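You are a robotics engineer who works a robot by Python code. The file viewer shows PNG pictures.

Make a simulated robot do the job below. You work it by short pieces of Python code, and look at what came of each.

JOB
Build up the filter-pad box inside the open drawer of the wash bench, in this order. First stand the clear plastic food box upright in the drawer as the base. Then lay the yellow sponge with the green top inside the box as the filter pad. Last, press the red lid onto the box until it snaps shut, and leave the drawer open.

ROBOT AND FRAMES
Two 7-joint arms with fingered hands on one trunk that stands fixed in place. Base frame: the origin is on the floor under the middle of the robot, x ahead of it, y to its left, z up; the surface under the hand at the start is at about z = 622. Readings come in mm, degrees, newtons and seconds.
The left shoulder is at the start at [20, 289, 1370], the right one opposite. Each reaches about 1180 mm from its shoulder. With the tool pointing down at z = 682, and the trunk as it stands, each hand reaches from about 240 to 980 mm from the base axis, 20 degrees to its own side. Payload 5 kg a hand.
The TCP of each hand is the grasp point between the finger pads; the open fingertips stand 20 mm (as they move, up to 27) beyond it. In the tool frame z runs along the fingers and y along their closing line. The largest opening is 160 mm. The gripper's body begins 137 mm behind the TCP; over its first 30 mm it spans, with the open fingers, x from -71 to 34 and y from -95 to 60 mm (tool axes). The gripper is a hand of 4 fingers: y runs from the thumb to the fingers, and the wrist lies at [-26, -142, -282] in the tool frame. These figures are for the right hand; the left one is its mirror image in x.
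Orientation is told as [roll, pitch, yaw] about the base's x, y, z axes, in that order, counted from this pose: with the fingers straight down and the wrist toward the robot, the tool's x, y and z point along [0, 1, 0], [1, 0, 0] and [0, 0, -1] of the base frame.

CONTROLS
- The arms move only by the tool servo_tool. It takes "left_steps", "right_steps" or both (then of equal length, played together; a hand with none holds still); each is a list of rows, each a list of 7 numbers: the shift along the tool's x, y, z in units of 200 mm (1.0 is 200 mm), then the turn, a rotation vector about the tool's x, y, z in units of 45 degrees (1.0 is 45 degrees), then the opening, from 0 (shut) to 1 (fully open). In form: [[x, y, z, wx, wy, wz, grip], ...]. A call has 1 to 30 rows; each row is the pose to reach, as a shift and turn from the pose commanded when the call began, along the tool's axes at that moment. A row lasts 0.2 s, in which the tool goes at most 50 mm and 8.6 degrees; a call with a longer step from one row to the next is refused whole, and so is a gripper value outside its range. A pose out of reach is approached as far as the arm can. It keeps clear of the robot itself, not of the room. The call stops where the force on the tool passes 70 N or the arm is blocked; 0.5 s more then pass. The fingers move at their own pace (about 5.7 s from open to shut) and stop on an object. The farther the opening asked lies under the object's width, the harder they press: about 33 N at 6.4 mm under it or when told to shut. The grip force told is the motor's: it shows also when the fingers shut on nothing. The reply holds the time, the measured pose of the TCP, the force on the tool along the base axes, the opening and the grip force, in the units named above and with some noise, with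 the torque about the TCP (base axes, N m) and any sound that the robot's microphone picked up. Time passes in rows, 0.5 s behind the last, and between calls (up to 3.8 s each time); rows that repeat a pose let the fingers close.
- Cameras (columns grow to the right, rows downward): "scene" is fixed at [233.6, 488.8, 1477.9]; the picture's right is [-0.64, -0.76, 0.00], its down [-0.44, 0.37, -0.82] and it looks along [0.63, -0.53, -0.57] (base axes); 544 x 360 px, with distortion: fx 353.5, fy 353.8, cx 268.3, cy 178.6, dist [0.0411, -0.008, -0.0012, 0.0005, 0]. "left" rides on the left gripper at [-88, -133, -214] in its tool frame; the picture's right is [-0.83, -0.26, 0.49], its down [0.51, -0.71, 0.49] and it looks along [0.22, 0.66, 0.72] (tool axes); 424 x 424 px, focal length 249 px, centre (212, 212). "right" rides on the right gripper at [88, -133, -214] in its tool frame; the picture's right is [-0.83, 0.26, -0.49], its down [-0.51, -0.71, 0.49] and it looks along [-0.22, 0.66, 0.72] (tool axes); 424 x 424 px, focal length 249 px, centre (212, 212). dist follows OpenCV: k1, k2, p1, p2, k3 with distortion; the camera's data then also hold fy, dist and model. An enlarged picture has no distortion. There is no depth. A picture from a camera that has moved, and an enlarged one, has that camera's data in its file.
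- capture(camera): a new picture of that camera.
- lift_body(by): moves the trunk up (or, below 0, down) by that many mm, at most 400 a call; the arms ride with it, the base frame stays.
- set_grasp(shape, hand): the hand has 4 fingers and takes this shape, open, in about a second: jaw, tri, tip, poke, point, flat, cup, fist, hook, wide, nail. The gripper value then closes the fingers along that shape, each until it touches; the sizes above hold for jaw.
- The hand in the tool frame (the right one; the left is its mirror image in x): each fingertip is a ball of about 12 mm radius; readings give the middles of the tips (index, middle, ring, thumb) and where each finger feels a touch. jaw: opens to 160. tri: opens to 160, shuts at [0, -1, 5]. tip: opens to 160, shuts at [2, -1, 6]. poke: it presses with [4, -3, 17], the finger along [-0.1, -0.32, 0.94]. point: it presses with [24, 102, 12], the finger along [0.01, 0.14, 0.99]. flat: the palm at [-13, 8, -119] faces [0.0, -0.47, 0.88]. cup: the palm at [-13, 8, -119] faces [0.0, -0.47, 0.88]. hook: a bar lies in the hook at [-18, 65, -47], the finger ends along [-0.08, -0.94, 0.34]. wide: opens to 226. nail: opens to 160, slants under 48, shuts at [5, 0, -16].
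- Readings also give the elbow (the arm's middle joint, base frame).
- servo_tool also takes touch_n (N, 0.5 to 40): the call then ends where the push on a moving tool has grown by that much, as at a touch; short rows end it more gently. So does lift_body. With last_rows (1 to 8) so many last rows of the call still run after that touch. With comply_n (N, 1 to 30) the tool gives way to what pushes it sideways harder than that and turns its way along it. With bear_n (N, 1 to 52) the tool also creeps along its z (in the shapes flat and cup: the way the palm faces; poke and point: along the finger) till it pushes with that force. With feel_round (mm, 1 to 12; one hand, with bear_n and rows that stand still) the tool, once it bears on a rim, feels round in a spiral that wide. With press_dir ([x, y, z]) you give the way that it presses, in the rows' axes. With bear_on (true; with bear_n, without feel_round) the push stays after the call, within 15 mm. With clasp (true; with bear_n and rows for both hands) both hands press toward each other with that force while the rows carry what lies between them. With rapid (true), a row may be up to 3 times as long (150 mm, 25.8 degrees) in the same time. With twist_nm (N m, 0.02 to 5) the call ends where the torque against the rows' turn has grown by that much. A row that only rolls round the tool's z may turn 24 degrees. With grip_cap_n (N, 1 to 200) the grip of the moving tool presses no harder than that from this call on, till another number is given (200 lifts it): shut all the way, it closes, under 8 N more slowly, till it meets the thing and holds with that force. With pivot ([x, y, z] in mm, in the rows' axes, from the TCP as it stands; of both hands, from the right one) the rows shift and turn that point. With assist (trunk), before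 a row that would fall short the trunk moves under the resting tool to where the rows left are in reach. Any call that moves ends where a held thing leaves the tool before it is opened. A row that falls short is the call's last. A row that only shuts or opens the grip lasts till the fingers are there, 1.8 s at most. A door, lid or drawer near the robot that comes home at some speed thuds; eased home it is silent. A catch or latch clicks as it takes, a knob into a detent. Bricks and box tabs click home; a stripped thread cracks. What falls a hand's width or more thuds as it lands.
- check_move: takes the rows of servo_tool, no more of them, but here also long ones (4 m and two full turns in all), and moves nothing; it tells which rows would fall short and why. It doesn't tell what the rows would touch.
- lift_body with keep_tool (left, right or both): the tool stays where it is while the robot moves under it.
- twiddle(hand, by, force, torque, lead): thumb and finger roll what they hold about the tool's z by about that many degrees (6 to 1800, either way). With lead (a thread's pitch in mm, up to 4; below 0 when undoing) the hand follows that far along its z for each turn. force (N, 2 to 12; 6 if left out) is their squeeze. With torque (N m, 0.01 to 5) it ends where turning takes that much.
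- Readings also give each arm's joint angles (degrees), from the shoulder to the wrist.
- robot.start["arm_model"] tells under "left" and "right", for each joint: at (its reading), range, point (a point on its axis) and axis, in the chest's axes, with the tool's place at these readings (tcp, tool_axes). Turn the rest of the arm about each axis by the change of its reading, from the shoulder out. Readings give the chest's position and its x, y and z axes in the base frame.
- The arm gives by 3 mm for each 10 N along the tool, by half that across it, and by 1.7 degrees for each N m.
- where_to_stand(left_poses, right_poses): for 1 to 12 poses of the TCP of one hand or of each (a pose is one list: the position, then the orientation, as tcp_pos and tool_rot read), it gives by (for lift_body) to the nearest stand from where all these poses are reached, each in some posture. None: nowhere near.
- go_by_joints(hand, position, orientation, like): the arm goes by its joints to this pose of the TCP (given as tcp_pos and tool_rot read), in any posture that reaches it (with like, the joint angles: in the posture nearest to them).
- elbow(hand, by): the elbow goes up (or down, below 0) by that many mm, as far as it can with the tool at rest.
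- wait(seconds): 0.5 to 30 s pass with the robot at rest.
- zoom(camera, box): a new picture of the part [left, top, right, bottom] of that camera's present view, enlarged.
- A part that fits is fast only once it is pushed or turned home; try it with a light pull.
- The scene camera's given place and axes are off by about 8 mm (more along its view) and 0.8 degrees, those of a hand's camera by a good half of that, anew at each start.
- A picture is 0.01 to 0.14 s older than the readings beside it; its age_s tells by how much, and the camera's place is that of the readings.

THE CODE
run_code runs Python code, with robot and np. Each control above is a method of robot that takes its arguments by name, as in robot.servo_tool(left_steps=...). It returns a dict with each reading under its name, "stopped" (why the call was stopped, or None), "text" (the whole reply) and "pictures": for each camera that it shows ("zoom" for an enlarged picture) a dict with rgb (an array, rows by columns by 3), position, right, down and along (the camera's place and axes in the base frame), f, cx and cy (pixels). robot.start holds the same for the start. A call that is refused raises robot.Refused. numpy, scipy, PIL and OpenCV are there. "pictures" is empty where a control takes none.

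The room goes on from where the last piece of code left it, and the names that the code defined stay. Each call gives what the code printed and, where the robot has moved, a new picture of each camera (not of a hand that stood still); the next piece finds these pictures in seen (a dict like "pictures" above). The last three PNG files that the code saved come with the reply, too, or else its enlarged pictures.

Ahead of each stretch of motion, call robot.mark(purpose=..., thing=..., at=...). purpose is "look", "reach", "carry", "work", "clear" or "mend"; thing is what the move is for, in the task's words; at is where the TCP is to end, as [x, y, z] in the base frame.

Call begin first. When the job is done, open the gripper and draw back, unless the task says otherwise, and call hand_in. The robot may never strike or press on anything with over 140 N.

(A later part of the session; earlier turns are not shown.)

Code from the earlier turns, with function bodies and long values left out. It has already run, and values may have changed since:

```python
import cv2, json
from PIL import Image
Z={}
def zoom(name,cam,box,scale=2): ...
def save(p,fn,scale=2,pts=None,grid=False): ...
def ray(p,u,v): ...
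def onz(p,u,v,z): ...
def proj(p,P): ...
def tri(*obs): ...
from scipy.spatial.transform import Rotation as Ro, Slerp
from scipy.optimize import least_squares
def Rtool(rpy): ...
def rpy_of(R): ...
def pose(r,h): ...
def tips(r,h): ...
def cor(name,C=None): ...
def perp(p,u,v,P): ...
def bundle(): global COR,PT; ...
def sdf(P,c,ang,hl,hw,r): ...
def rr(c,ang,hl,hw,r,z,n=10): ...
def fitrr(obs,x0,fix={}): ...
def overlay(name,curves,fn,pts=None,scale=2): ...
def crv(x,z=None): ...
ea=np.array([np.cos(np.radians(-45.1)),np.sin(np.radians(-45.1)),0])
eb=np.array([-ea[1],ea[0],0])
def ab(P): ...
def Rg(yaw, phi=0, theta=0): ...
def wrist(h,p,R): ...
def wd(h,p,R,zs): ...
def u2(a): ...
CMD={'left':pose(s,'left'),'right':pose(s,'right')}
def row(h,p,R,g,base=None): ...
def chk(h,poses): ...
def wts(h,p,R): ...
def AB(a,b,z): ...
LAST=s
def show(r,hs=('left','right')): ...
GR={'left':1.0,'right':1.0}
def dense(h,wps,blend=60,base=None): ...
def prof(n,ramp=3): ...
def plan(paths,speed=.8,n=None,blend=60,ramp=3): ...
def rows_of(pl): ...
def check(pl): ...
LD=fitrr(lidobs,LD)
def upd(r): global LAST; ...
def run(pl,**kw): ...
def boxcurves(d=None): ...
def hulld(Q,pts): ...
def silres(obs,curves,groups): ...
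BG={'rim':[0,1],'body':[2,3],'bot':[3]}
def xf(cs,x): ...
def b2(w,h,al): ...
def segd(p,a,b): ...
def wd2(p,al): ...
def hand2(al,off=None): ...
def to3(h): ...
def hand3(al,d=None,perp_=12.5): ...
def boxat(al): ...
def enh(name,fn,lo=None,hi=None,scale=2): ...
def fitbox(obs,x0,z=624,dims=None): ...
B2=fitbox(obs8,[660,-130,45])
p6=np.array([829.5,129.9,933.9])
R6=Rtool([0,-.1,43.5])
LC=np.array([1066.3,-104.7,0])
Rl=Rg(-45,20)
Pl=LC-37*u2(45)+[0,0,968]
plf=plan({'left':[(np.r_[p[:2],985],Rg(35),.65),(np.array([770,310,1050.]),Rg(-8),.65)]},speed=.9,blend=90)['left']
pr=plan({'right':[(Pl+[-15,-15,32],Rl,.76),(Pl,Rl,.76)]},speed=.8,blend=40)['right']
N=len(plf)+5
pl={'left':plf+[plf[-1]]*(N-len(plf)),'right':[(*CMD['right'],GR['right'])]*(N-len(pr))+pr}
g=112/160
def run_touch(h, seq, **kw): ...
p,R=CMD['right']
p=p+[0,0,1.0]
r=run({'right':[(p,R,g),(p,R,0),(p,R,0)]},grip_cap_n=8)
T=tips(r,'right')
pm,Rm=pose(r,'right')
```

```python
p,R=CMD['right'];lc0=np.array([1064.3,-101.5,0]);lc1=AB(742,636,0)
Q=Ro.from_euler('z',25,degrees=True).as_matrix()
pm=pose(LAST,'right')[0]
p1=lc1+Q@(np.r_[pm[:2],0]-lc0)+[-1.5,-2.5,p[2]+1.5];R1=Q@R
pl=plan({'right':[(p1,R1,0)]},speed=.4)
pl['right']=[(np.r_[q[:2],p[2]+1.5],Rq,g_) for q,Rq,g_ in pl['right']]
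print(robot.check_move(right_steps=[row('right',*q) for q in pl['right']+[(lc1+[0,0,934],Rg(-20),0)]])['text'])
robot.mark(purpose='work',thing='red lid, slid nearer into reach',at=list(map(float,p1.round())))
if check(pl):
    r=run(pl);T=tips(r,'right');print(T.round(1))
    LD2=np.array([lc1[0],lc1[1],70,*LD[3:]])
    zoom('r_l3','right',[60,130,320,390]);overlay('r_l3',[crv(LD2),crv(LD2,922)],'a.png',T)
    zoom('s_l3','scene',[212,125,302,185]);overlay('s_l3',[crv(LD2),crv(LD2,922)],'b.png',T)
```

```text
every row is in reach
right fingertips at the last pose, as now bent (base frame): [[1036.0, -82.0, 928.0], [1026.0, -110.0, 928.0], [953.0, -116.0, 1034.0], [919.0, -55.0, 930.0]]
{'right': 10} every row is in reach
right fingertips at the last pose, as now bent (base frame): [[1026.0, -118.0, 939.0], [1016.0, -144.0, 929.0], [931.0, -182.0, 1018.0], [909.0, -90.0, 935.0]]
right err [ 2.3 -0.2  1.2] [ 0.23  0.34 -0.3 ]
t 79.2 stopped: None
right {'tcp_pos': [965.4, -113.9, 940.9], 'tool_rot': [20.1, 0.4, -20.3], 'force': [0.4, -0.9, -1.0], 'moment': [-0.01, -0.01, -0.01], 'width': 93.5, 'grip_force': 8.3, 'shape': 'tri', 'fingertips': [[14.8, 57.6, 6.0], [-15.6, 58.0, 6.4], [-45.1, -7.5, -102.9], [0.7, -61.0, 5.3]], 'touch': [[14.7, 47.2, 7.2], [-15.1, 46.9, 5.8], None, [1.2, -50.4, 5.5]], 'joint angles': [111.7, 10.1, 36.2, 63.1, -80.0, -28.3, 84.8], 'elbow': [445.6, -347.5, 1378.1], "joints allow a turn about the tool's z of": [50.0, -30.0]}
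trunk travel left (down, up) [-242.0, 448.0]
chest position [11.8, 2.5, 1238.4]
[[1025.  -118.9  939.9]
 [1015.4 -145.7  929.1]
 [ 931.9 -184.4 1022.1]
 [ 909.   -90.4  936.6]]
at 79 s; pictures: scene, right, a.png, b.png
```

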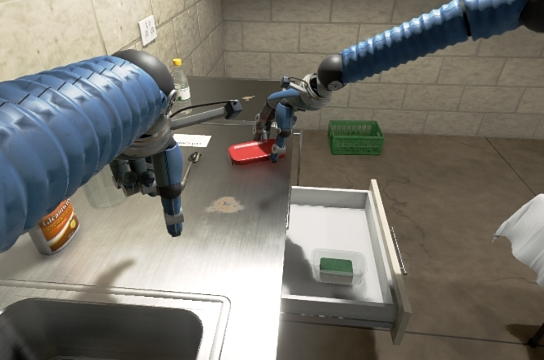

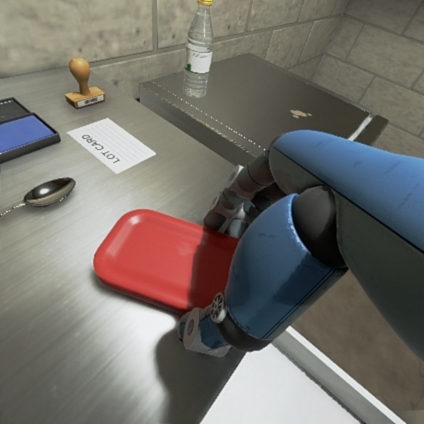

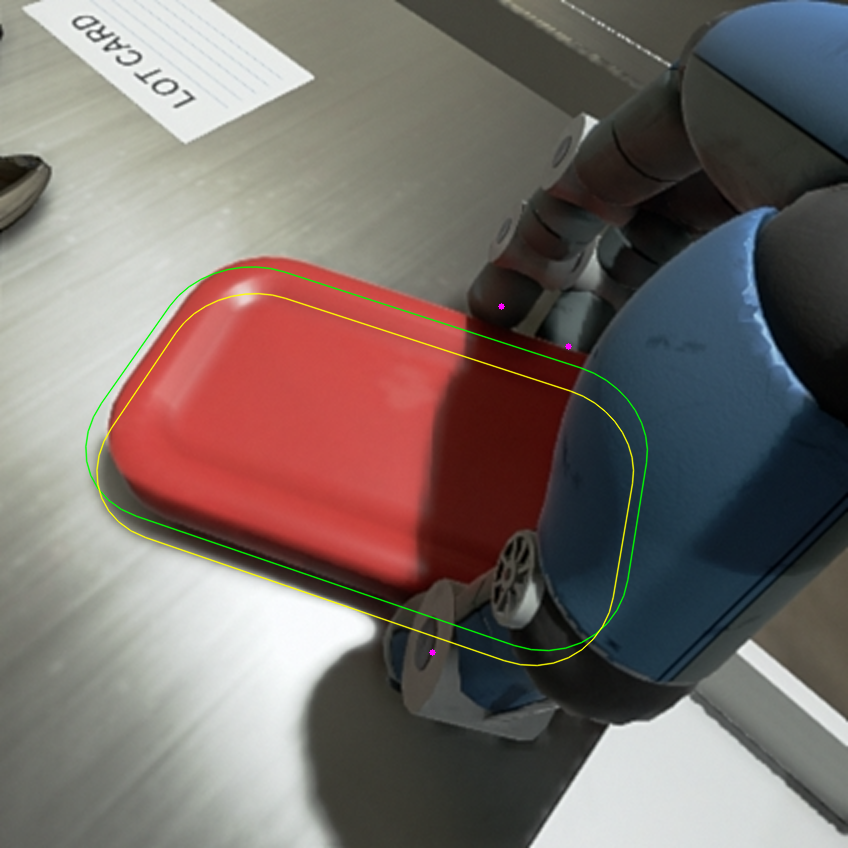

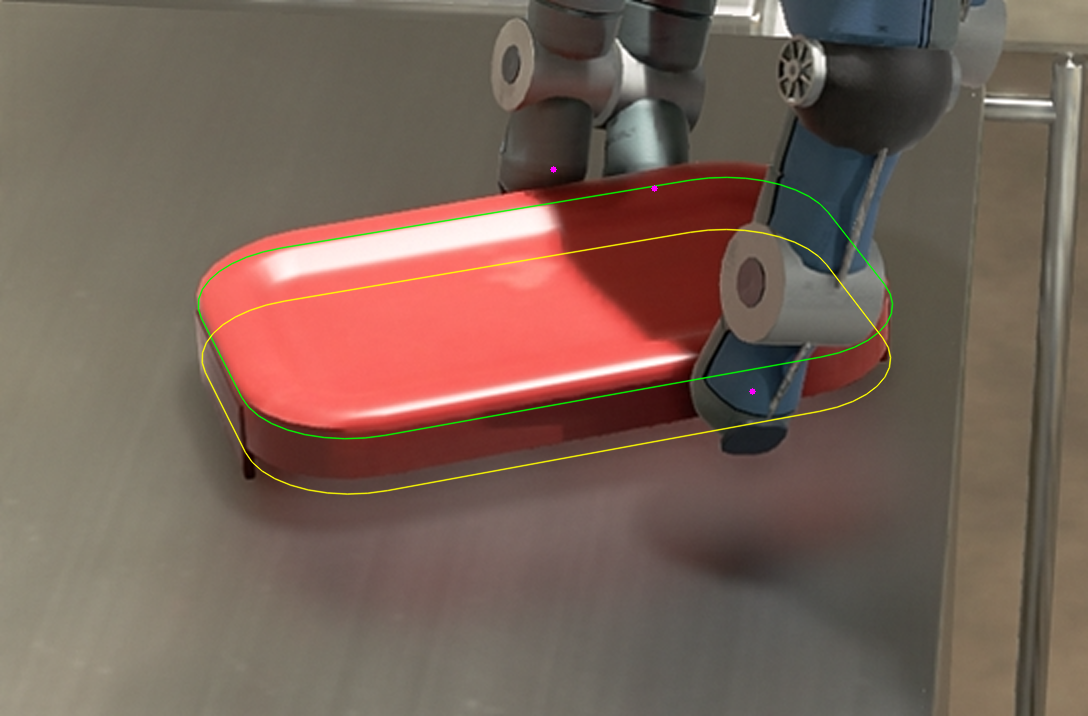

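```python
p,R=CMD['right'];g=112/160
pc=p+36.5*u2(70)+[0.5,0,0];Rc=Rg(-20)
robot.mark(purpose='reach',thing='red lid',at=[float(pc[0].round()),float(pc[1].round()),934])
p=p-[0,0,2.2]
r=run({'right':[(p,R,0),(p,R,g)]})
r=run(plan({'right':[(np.r_[pc[:2],940],Rc,g)]},speed=.55))
r=run_touch('right',[(np.r_[pc[:2],z],Rc,g) for z in (938,936.5,935,934,933,932,931,930,929)],touch_n=2)
p,R=CMD['right'];p=p+[0,0,.6]
r=run({'right':[(p,R,g),(p,R,0),(p,R,0)]},grip_cap_n=14);T=tips(r,'right');print(T.round(1))
pm,Rm=pose(r,'right');print([None if t is None else (pm+Rm@t).round(1) for t in r.get('right_touch',[])])
GP=(pm,Rm)
LD2=np.array([*(pm-1.6*Rm[:,1])[:2],70,*LD[3:]])
zoom('r_l4','right',[90,150,320,380]);overlay('r_l4',[crv(LD2),crv(LD2,922)],'a.png',T)
zoom('s_l4','scene',[212,125,302,185]);overlay('s_l4',[crv(LD2),crv(LD2,922)],'b.png',T)
zoom('l_l4','left',[304,15,424,135]);overlay('l_l4',[crv(LD2),crv(LD2,922)],'c.png',T)
```

```text
right err [ 2.8  0.2 -1.3] [ 0.23  0.34 -0.3 ]
t 80.8 stopped: None
right {'tcp_pos': [965.9, -113.5, 936.2], 'tool_rot': [20.1, 0.4, -20.3], 'force': [0.7, 0.5, 0.3], 'moment': [-0.01, 0.0, -0.02], 'width': 112.8, 'grip_force': 0.0, 'shape': 'tri', 'fingertips': [[15.1, 68.5, 7.9], [-14.8, 68.2, 5.7], [-45.9, -11.4, -88.4], [0.3, -69.2, 5.3]], 'joint angles': [111.6, 10.0, 35.9, 63.2, -80.2, -28.0, 85.2], 'elbow': [443.1, -346.0, 1375.4], "joints allow a turn about the tool's z of": [50.0, -30.0]}
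trunk travel left (down, up) [-242.0, 448.0]
chest position [11.8, 2.5, 1238.4]
right err [ 0.8 -0.5  1.1] [ 0.3   0.53 -0.3 ]
t 82.8 stopped: None
right {'tcp_pos': [976.9, -79.9, 941.1], 'tool_rot': [0.1, 0.6, -20.3], 'force': [0.5, 0.3, 0.2], 'moment': [0.02, 0.0, 0.0], 'width': 112.8, 'grip_force': 0.0, 'shape': 'tri', 'fingertips': [[15.1, 67.5, 5.6], [-14.8, 68.2, 5.7], [-45.3, -10.4, -87.6], [0.3, -69.2, 5.3]], 'joint angles': [103.9, -5.1, 38.8, 37.1, -71.8, -52.4, 63.9], 'elbow': [456.2, -227.8, 1322.7], "joints allow a turn about the tool's z of": [10.0, -50.0]}
trunk travel left (down, up) [-242.0, 448.0]
chest position [12.0, 3.4, 1238.4]
right err [ 2.6 -0.1  1.6] [ 0.36  0.4  -0.3 ]
t 85.4 stopped: stopped in row 9 (right hand): the force on the tool changed by as much as was asked; the commanded pose now lies on the row's line, as far along as the tool got
right {'tcp_pos': [978.7, -79.5, 930.6], 'tool_rot': [0.2, 0.5, -20.3], 'force': [0.4, 0.2, 0.2], 'moment': [-0.08, -0.08, -0.01], 'width': 112.8, 'grip_force': 0.1, 'shape': 'tri', 'fingertips': [[15.1, 67.5, 5.6], [-14.8, 68.2, 5.7], [-45.3, -10.4, -87.6], [0.3, -69.2, 5.3]], 'touch': [None, [-22.4, 68.6, 21.3], None, None], 'joint angles': [103.0, -5.3, 38.2, 36.4, -71.8, -51.7, 64.1], 'elbow': [459.0, -227.0, 1312.5], "joints allow a turn about the tool's z of": [10.0, -50.0]}
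trunk travel left (down, up) [-242.0, 448.0]
chest position [11.9, 3.5, 1238.4]
stopped in row 9 (right hand) the force on the tool changed by as much as was asked; the commanded pose now lies on the row's line, as far along as the tool got
right err [2.7 0.7 0.7] [ 0.39  0.49 -0.3 ]
t 87.6 stopped: None
right {'tcp_pos': [978.8, -78.7, 931.9], 'tool_rot': [0.2, 0.6, -20.3], 'force': [1.1, 0.4, -0.5], 'mean force': [0.16, -0.15, 0.11], 'moment': [0.0, 0.02, -0.03], 'width': 91.0, 'grip_force': 13.9, 'shape': 'tri', 'fingertips': [[15.7, 57.7, 6.2], [-14.9, 56.5, 5.8], [-45.3, -9.3, -99.8], [-0.2, -61.2, 5.4]], 'touch': [[16.5, 47.6, 6.2], [-14.8, 46.7, 6.1], None, [-0.3, -49.9, 3.6]], 'joint angles': [102.9, -5.4, 38.3, 36.1, -71.6, -51.9, 63.8], 'elbow': [459.4, -227.4, 1311.4], "joints allow a turn about the tool's z of": [10.0, -50.0]}
trunk travel left (down, up) [-242.0, 448.0]
chest position [12.0, 3.5, 1238.4]
[[1038.3  -83.9  925.2]
 [1026.6 -112.2  925.5]
 [ 955.2 -118.6 1031.6]
 [ 921.3  -57.6  927.1]]
[array([1029.1,  -79.7,  925.3]), array([1017.4, -108.7,  925.3]), None, array([931.9, -61.6, 928.8])]
at 88 s; pictures: scene, right, a.png, b.png, c.png
```

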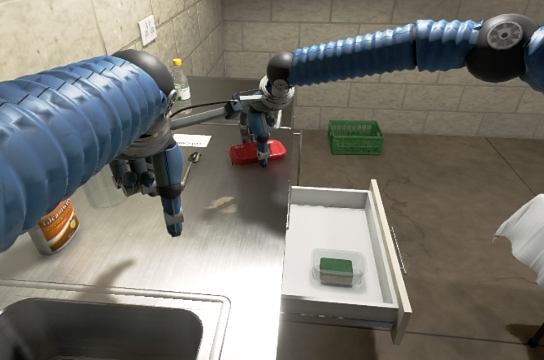

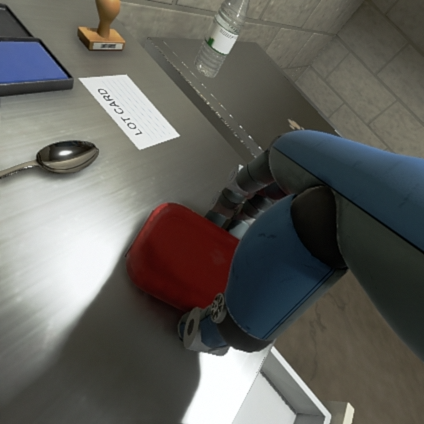

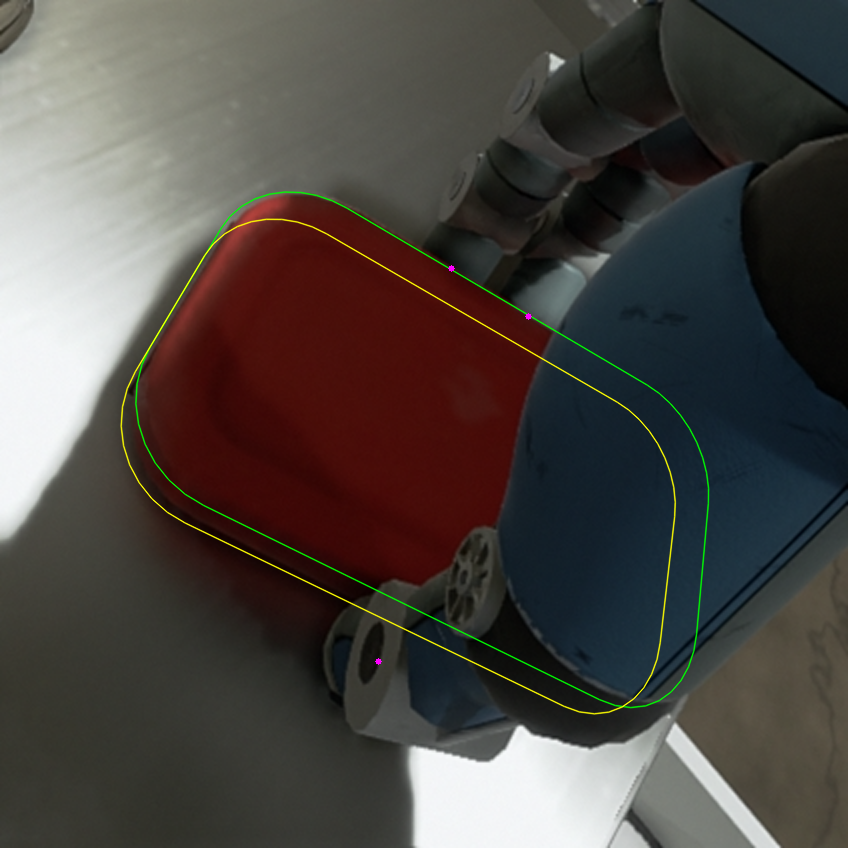

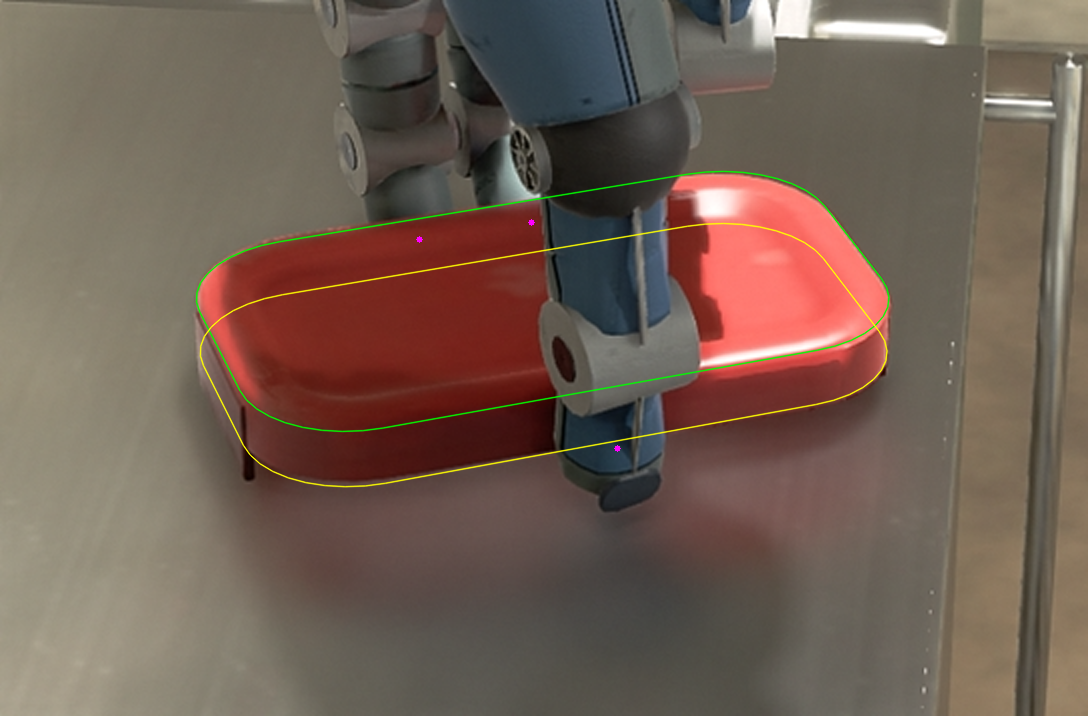

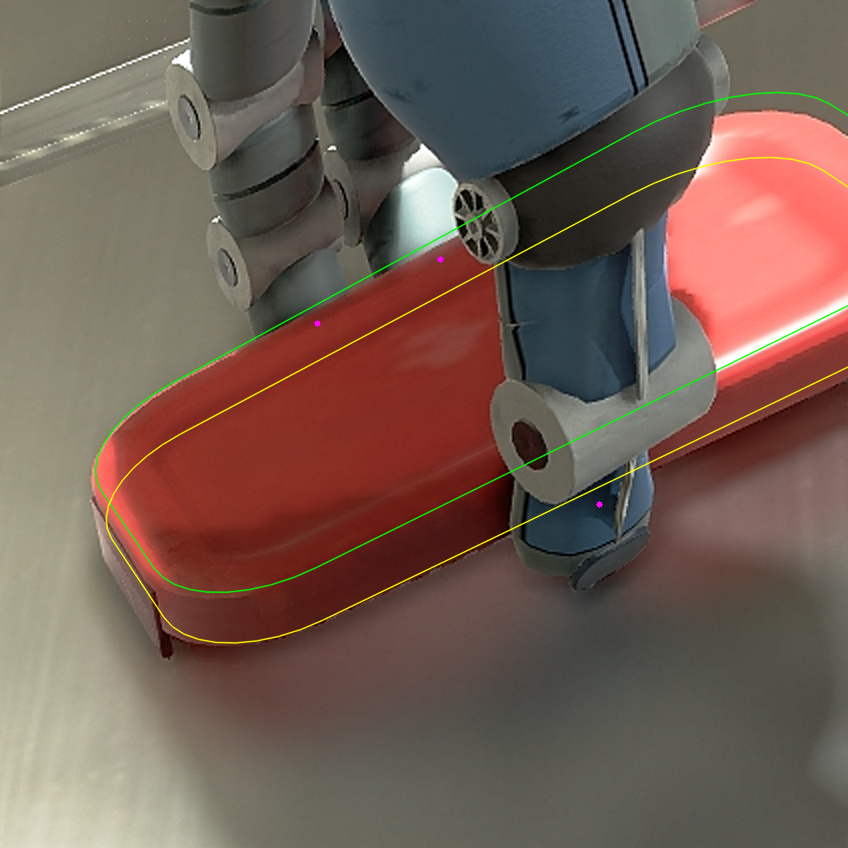

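```python
robot.mark(purpose='carry',thing='red lid onto the box',at=[660,-131,684])
p,R=CMD['right'];Rt=Rg(B2[5]-90)
r=run(plan({'right':[(p+[0,0,25],R,0),(AB(690,605,965),Rg(-30),0)]},speed=.4,blend=20))
zoom('r_l5','right',[90,150,320,380])
def redmask(n):
    a=Z[n]['rgb'].astype(float);return (a[...,0]>1.7*a[...,1]+8)&(a[...,0]>1.7*a[...,2]+8)
m0,m1=redmask('r_l4'),redmask('r_l5');print(m0.sum(),m1.sum(),(m0^m1).sum())
im=Z['r_l5']['rgb'].copy();im[m0^m1]=[0,255,0];Image.fromarray(cv2.resize(im,None,fx=2,fy=2)).save('a.png')
zoom('s_bx','scene',[292,232,382,292]);enh('s_bx','b.png',120,235)
```

```text
right err [3.7 2.4 0.1] [0.19 0.12 0.3 ]
t 89.7 stopped: None
right {'tcp_pos': [919.3, -59.3, 965.1], 'tool_rot': [0.1, 0.2, -29.7], 'force': [0.2, 0.0, -1.0], 'moment': [0.0, -0.01, 0.01], 'width': 91.2, 'grip_force': 13.8, 'shape': 'tri', 'fingertips': [[15.5, 58.7, 5.5], [-14.9, 56.5, 5.8], [-44.9, -8.3, -102.2], [-0.2, -61.2, 5.4]], 'touch': [[15.5, 48.4, 6.3], [-15.1, 47.7, 6.2], None, [0.5, -50.3, 4.6]], 'joint angles': [113.7, -6.7, 33.7, 53.3, -71.2, -55.5, 83.9], 'elbow': [435.5, -214.6, 1391.9], "joints allow a turn about the tool's z of": [20.0, -90.0]}
trunk travel left (down, up) [-242.0, 448.0]
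chest position [11.1, 3.2, 1239.0]
30115 29527 1414
at 90 s; pictures: scene, right, a.png, b.png
```

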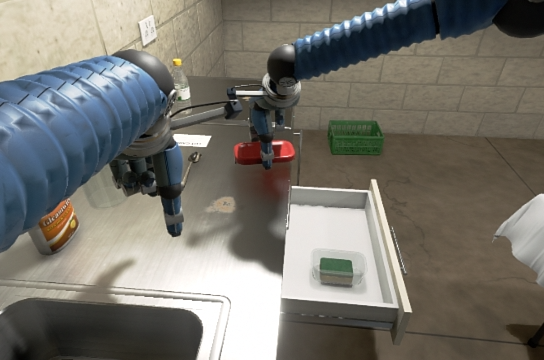

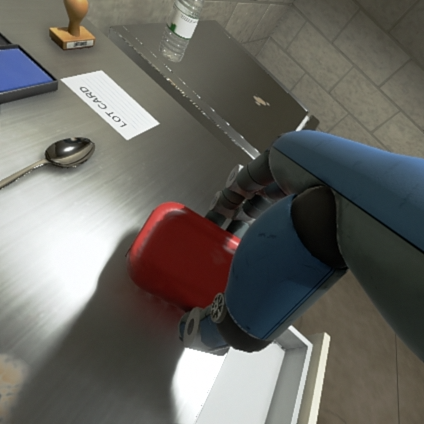

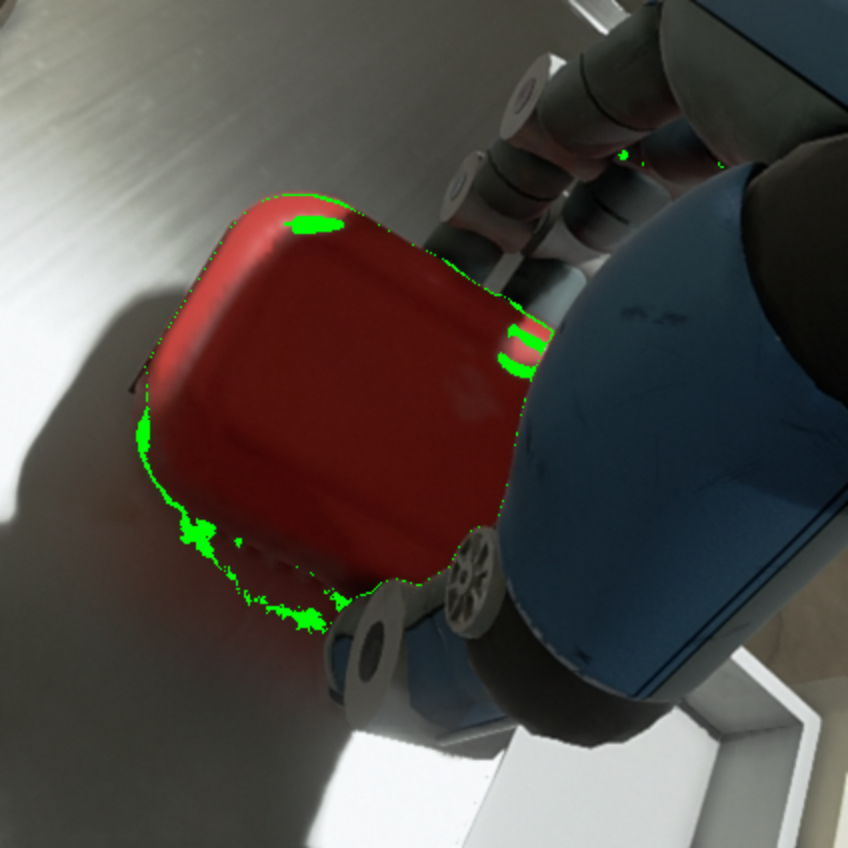

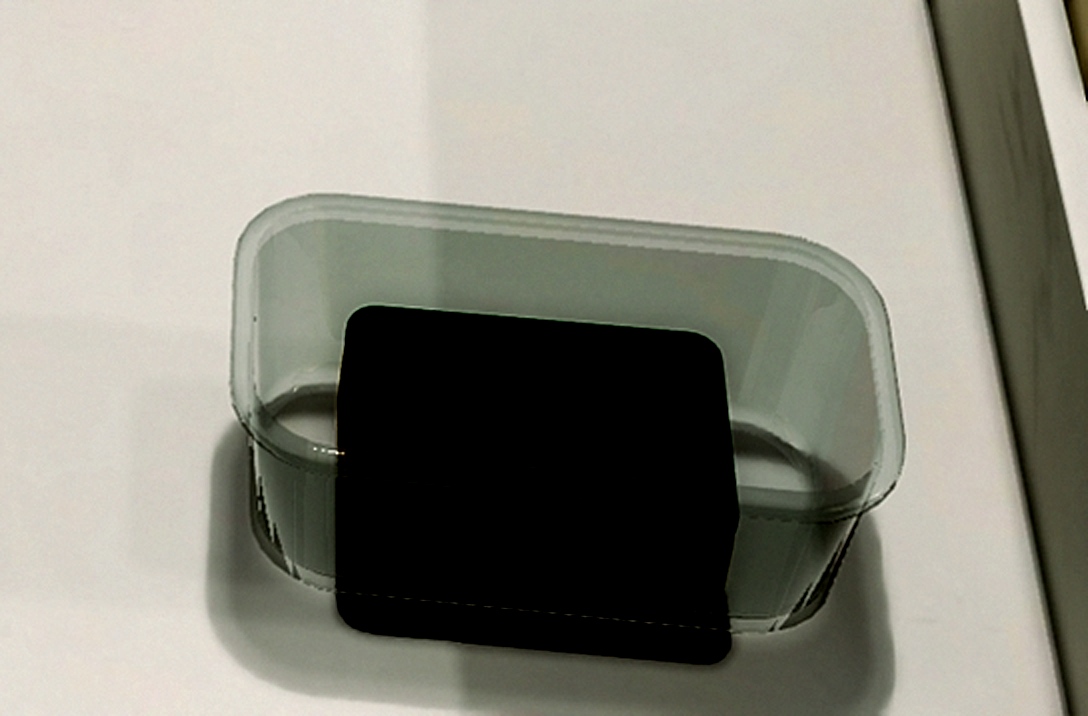

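```python
obsb={('s_bx','rim'):[(232,300),(231,390),(237,242),(268,208),(320,194),(450,204),(600,218),(780,234),(830,251),(870,283),(889,325),(904,435),(897,482),(860,515),(800,520),(300,470)],
('s_bx','body'):[(250,470),(250,515),(265,553),(320,589),(745,632),(775,631),(822,608),(846,555)]}
B3=fitbox(obsb,[660,-130,45],dims=(81.2,45,58,72.2,36));print(ab(B3[:3]))
BD=(81.2,45,58,72.2,36);cs3=xf(boxcurves(BD),B3)
Rt=Rg(B3[5]-90);Ph=np.r_[B3[:2],720]+1.6*Rt[:,1]+[-1,-1,0]
pl=plan({'right':[(np.r_[Ph[:2],965],Rt,0),(Ph,Rt,0)]},speed=.5,blend=70)
print([ab(q[0]) for q in pl['right']])
if check(pl):
    r=run(pl);T=tips(r,'right')
    zoom('r_h1','right',[100,180,280,360]);save(Z['r_h1'],'a.png')
    zoom('s_h1','scene',[294,228,390,292]);save(Z['s_h1'],'b.png')
    overlay('r_h1',cs3,'c.png',T)
```

```text
[ 660.7 -132.5   43.8] [ 0.1 -0.2  0.2  0.1  0.   0.1 -0.   0.1 -0.3 -0.3 -0.  -0.1  0.3  0.6  0.   0.7 -0.   0.2 -0.8 -0.2 -0.1 -0.5 -0.2  0.2]
[560.2 374.5 624. ]
[array([686. , 597.8, 965. ]), array([678. , 583.3, 965. ]), array([666. , 561.6, 965. ]), array([654. , 539.9, 965. ]), array([642. , 518.2, 965. ]), array([630. , 496.5, 965. ]), array([618. , 474.8, 965. ]), array([606. , 453.1, 965. ]), array([594. , 431.4, 964.9]), array([582.2, 409.9, 961.4]), array([571.6, 390.8, 950.1]), array([564.7, 378.4, 930.1]), array([562. , 373.5, 906. ]), array([561.8, 373.1, 881.2]), array([561.8, 373.1, 856.4]), array([561.8, 373.1, 831.6]), array([561.8, 373.1, 806.8]), array([561.8, 373.1, 782. ]), array([561.8, 373.1, 757.2]), array([561.8, 373.1, 738.6]), array([561.8, 373.1, 726.2]), array([561.8, 373.1, 720. ])]
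{'right': 22} every row is in reach
right fingertips at the last pose, as now bent (base frame): [[714.0, -164.0, 715.0], [691.0, -184.0, 715.0], [625.0, -159.0, 823.0], [621.0, -89.0, 716.0]]
right err [-0.   0.3 -0.5] [0.29 0.42 0.05]
t 95.3 stopped: None
right {'tcp_pos': [660.8, -134.3, 719.5], 'tool_rot': [-0.1, 0.5, -46.2], 'force': [-0.2, 0.4, -0.2], 'moment': [-0.01, 0.0, 0.01], 'width': 90.9, 'grip_force': 13.7, 'shape': 'tri', 'fingertips': [[15.5, 58.7, 5.5], [-14.9, 56.5, 5.8], [-44.9, -8.3, -102.2], [-0.2, -61.2, 5.4]], 'touch': [[14.6, 48.6, 6.0], [-14.7, 47.2, 6.0], None, [0.2, -49.7, 3.4]], 'joint angles': [113.2, -10.6, 21.3, 98.4, -96.7, -47.4, 152.2], 'elbow': [435.0, -193.7, 1379.7], "joints allow a turn about the tool's z of": [110.0, -240.0]}
trunk travel left (down, up) [-242.0, 448.0]
chest position [10.2, 3.9, 1238.9]
at 95 s; pictures: scene, right, a.png, b.png, c.png
```

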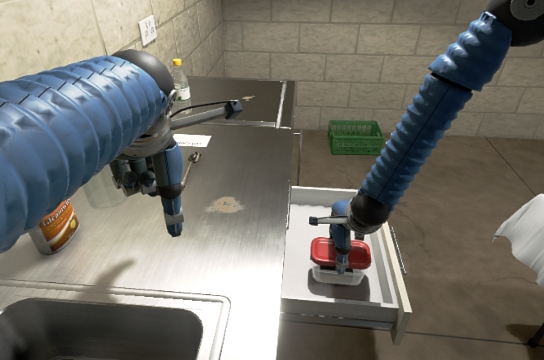

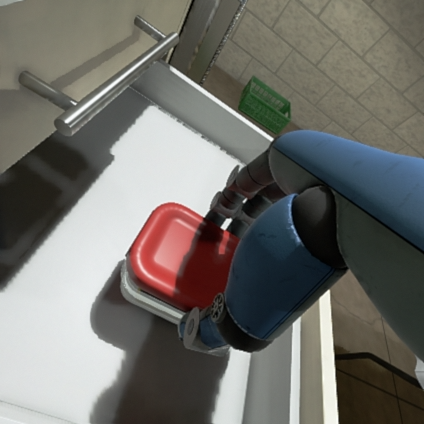

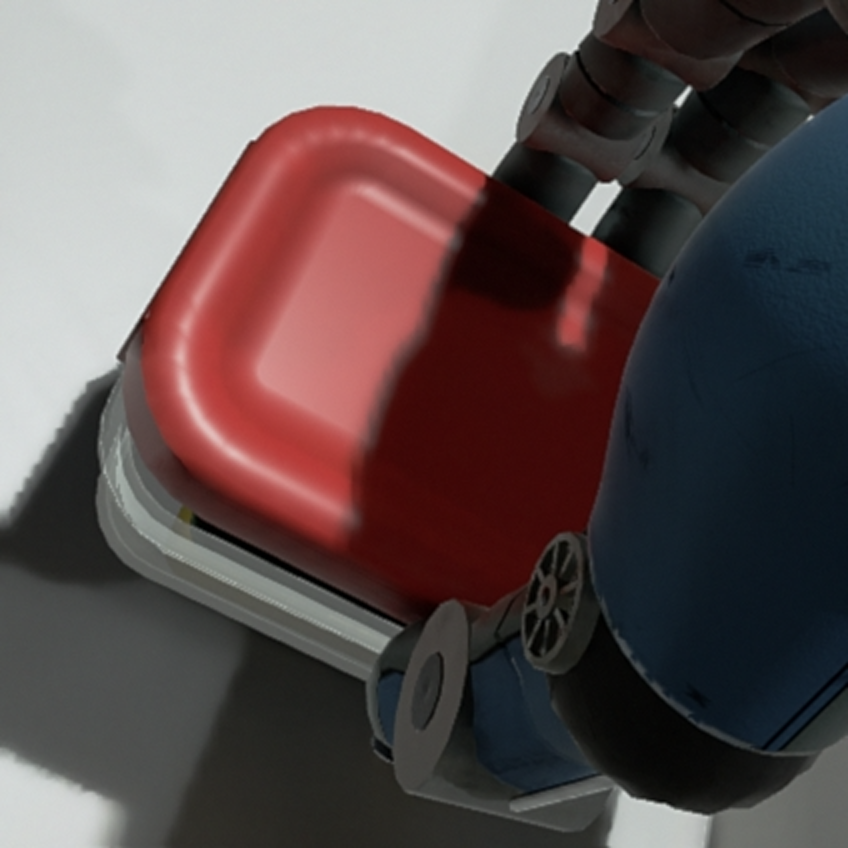

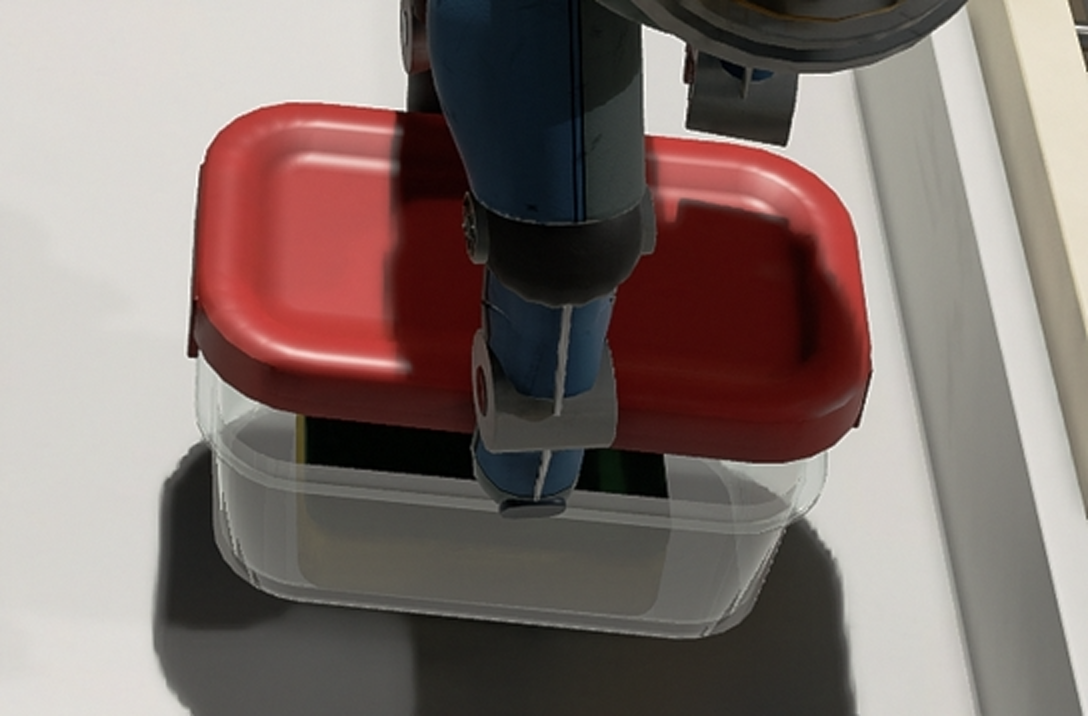

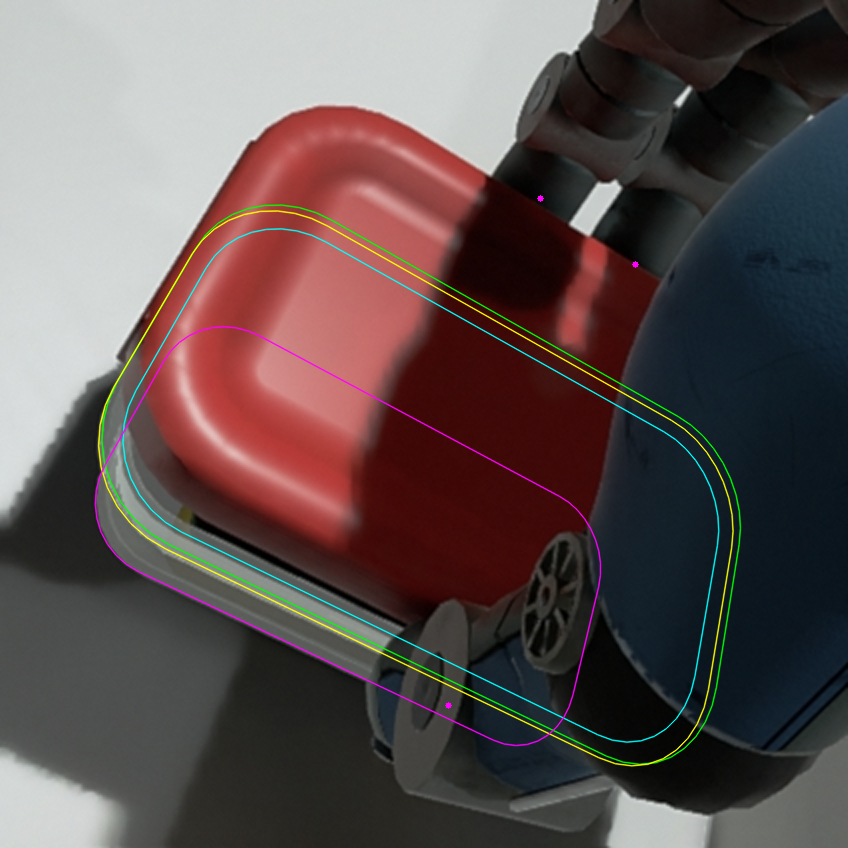

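```python
def lidcurves(d=(84.4,48.4,28.3,15.8)):
    return [rr([0,0],0,d[0],d[1],d[2],0),rr([0,0],0,d[0],d[1],d[2],d[3])]
LG={'all':[0,1]}
obsl={('s_h1','all'):[(210,143),(240,114),(295,102),(390,109),(660,136),(750,144),(810,169),(850,215),(862,290),(845,438),(790,463),(700,457),(630,451),(460,432),(310,416),(245,395),(210,365)],
('r_h1','all'):[(275,124),(325,105),(380,115),(440,149),(480,174),(590,236),(124,400),(140,460),(185,507),(280,558),(380,610)]}
f=lambda x:silres(obsl,xf(lidcurves(),x),LG)
o=least_squares(f,[660,-133,707,0,0,43.8]);print(o.x.round(2),ab(o.x[:3]),o.fun.round(1))
o2=least_squares(lambda x:f([*x[:3],0,0,x[3]]),[660,-133,707,43.8]);print(o2.x.round(2),ab(o2.x[:3]),o2.fun.round(1))
o3=least_squares(lambda x:silres(obsl,xf(lidcurves(x[4:]),[*x[:3],0,0,x[3]]),LG),[660,-133,707,43.8,84.4,48.4,28.3,15.8]);print(o3.x.round(2),ab(o3.x[:3]),o3.fun.round(1))
print('box',ab(B3[:3]),B3[5])
obsb2=dict(obsb);obsb2[('r_h1','rim')]=[(112,392),(99,435),(110,492),(160,544),(260,594),(350,637)];obsb2[('r_h1','body')]=[(97,500),(108,545),(150,580),(260,631),(360,678)]
ob=least_squares(lambda x:silres(obsb2,xf(boxcurves(BD),[*x[:3],0,0,x[3]]),BG),[660,-132,624,44]);print(ob.x.round(2),ab(ob.x[:3]),ob.fun.round(1))
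lc=xf(lidcurves(),o.x);overlay('r_h1',lc,'a.png');overlay('s_h1',lc+cs3[:2],'b.png')
```

```text
[ 660.68 -134.4   707.31    0.18   -0.51   43.5 ] [561.6 373.1 707.3] [ 0.3  0.5  0.1  0.4  0.1  0.5  0.2  0.  -0.4  0.1  0.2  0.   0.3 -0.  -0.2 -0.3 -0.  -0.3 -0.  -0.5 -0.7 -0.8  0.1 -0.2  0.1 -0.4 -0.2  0.2]
[ 660.64 -134.33  707.38   43.01] [561.5 373.1 707.4] [ 0.4  0.5  0.1  0.3 -0.   0.3 -0.1 -0.2 -0.4  0.1  0.1 -0.1  0.2 -0.1 -0.3 -0.6 -0.3 -0.3 -0.  -0.5 -0.8 -0.9  0.1 -0.3  0.1 -0.2 -0.   0.2]
[ 659.95 -133.17  707.92   42.82   83.87   47.35   27.53   17.52] [560.2 373.5 707.9] [ 0.5  0.4 -0.1  0.2  0.   0.4 -0.1 -0.2 -0.2  0.5  0.1 -0.   0.3  0.1  0.  -0.4 -0.2 -0.   0.2 -0.3 -0.5 -0.6  0.4 -0.4 -0.  -0.1  0.   0.1]
box [560.2 374.5 624. ] 43.750940371144985
[ 660.63 -132.42  624.08   43.75] [560.1 374.5 624.1] [ 0.1 -0.1  0.3  0.1  0.   0.1 -0.   0.1 -0.3 -0.4 -0.1 -0.2  0.2  0.5  0.   0.7  0.   0.2 -0.8 -0.2 -0.1 -0.6 -0.2  0.2 -0.1  0.1 -0.1 -0.4 -0.2 -0.2 -0.3
 -0.   0.6  0.3  0.2]
at 95 s; pictures: a.png, b.png
```

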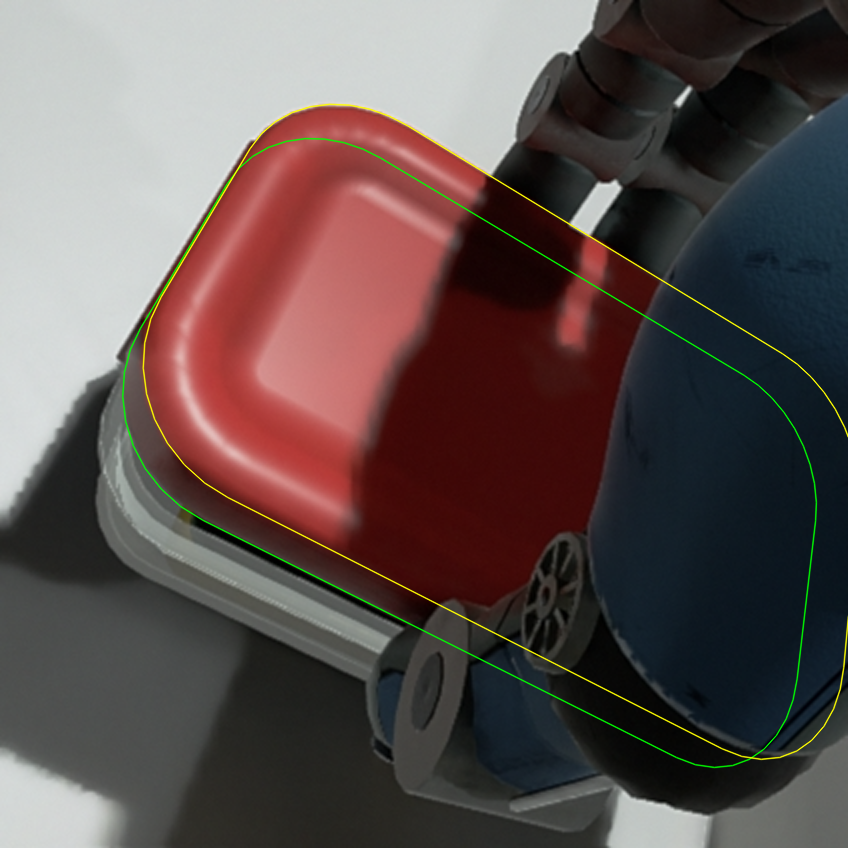

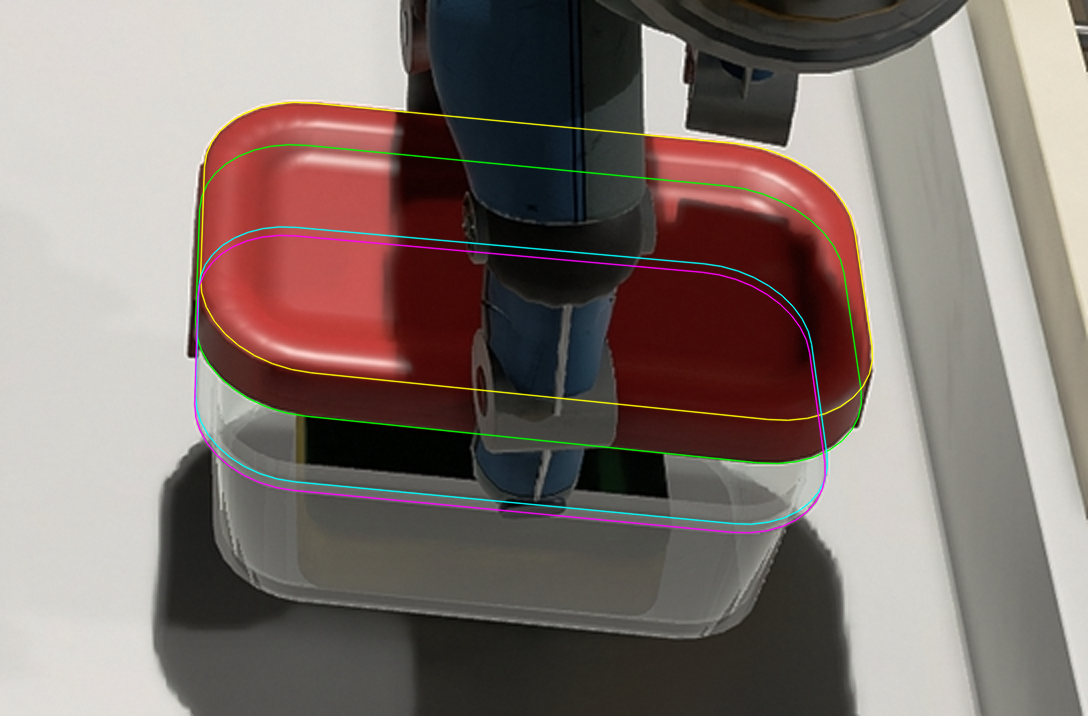

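```python
LP=o.x.copy();H1=pose(LAST,'right')
def lidpts(n,x,tol=1.6):
    a=cv2.resize(np.ascontiguousarray(Z[n]['rgb']),None,fx=2,fy=2,interpolation=cv2.INTER_CUBIC).astype(float)
    red=(a[...,0]>1.5*a[...,1]+8)
    bright=a[...,1]>150
    m=(a[...,1]<125)
    e=m&~cv2.erode(m.astype(np.uint8),np.ones((3,3))).astype(bool)
    k=np.ones((9,9),np.uint8)
    e&=cv2.dilate(red.astype(np.uint8),k).astype(bool)&cv2.dilate(bright.astype(np.uint8),k).astype(bool)
    pts=np.argwhere(e)[:,::-1]+.5
    d=silres({(n,'all'):pts},xf(lidcurves(),x),LG)
    return pts[np.abs(d)<tol][::4]
def fitlid(names,x0,free=range(6)):
    x=np.array(x0,float);free=list(free)
    for tol in (3,1.5,1.2):
        ob_={(n,'all'):lidpts(n,x,tol) for n in names}
        def ff(y):
            xx=x.copy();xx[free]=y;return silres(ob_,xf(lidcurves(),xx),LG)
        oo=least_squares(ff,x[free],loss='soft_l1',f_scale=.4);x[free]=oo.x
    print('lid',ab(x[:3]),x[3:].round(2),'rms',np.sqrt(np.mean(oo.fun**2)).round(2),[len(v) for v in ob_.values()]);return x
LPa=fitlid(['s_h1','r_h1'],LP)
p,R=CMD['right']
Rn=Ro.from_rotvec(np.array([0,0,.45])+0.4*u2(43.5+90),degrees=True).as_matrix()@R
pn=p-1.0*ea+1.3*eb-[0,0,13]
r=run(plan({'right':[(pn,Rn,0)]},n=4))
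zoom('r_h2','right',[100,180,280,360]);zoom('s_h2','scene',[294,228,390,292])
LP2=fitlid(['s_h2','r_h2'],LPa+np.r_[pose(r,'right')[0]-H1[0],0,0,0])
lc=xf(lidcurves(),LP2);overlay('r_h2',lc+cs3[:2],'a.png');overlay('s_h2',lc+cs3[:2],'b.png')
```

```text
lid [559.3 373.9 709.5] [ 1.02 -0.22 42.94] rms 0.37 [327, 173]
right err [0.8 1.9 2.1] [ 0.57  0.27 -0.  ]
t 96.5 stopped: None
right {'tcp_pos': [661.8, -131.1, 709.1], 'tool_rot': [-0.2, 0.6, -45.8], 'force': [-0.2, 0.2, -0.9], 'moment': [-0.02, -0.02, 0.0], 'width': 90.9, 'grip_force': 13.9, 'shape': 'tri', 'fingertips': [[15.5, 58.7, 5.5], [-14.9, 56.5, 5.8], [-44.9, -8.3, -102.2], [-0.2, -61.2, 5.4]], 'touch': [[15.2, 47.6, 6.0], [-15.1, 47.3, 5.2], None, [0.5, -50.4, 3.9]], 'joint angles': [111.9, -11.1, 20.7, 97.3, -97.3, -47.1, 152.4], 'elbow': [434.6, -192.3, 1372.9], "joints allow a turn about the tool's z of": [110.0, -240.0]}
trunk travel left (down, up) [-242.0, 448.0]
chest position [10.2, 3.9, 1238.9]
lid [560.4 375.7 697.1] [ 0.96 -0.05 43.49] rms 0.39 [289, 173]
at 97 s; pictures: scene, right, a.png, b.png
```

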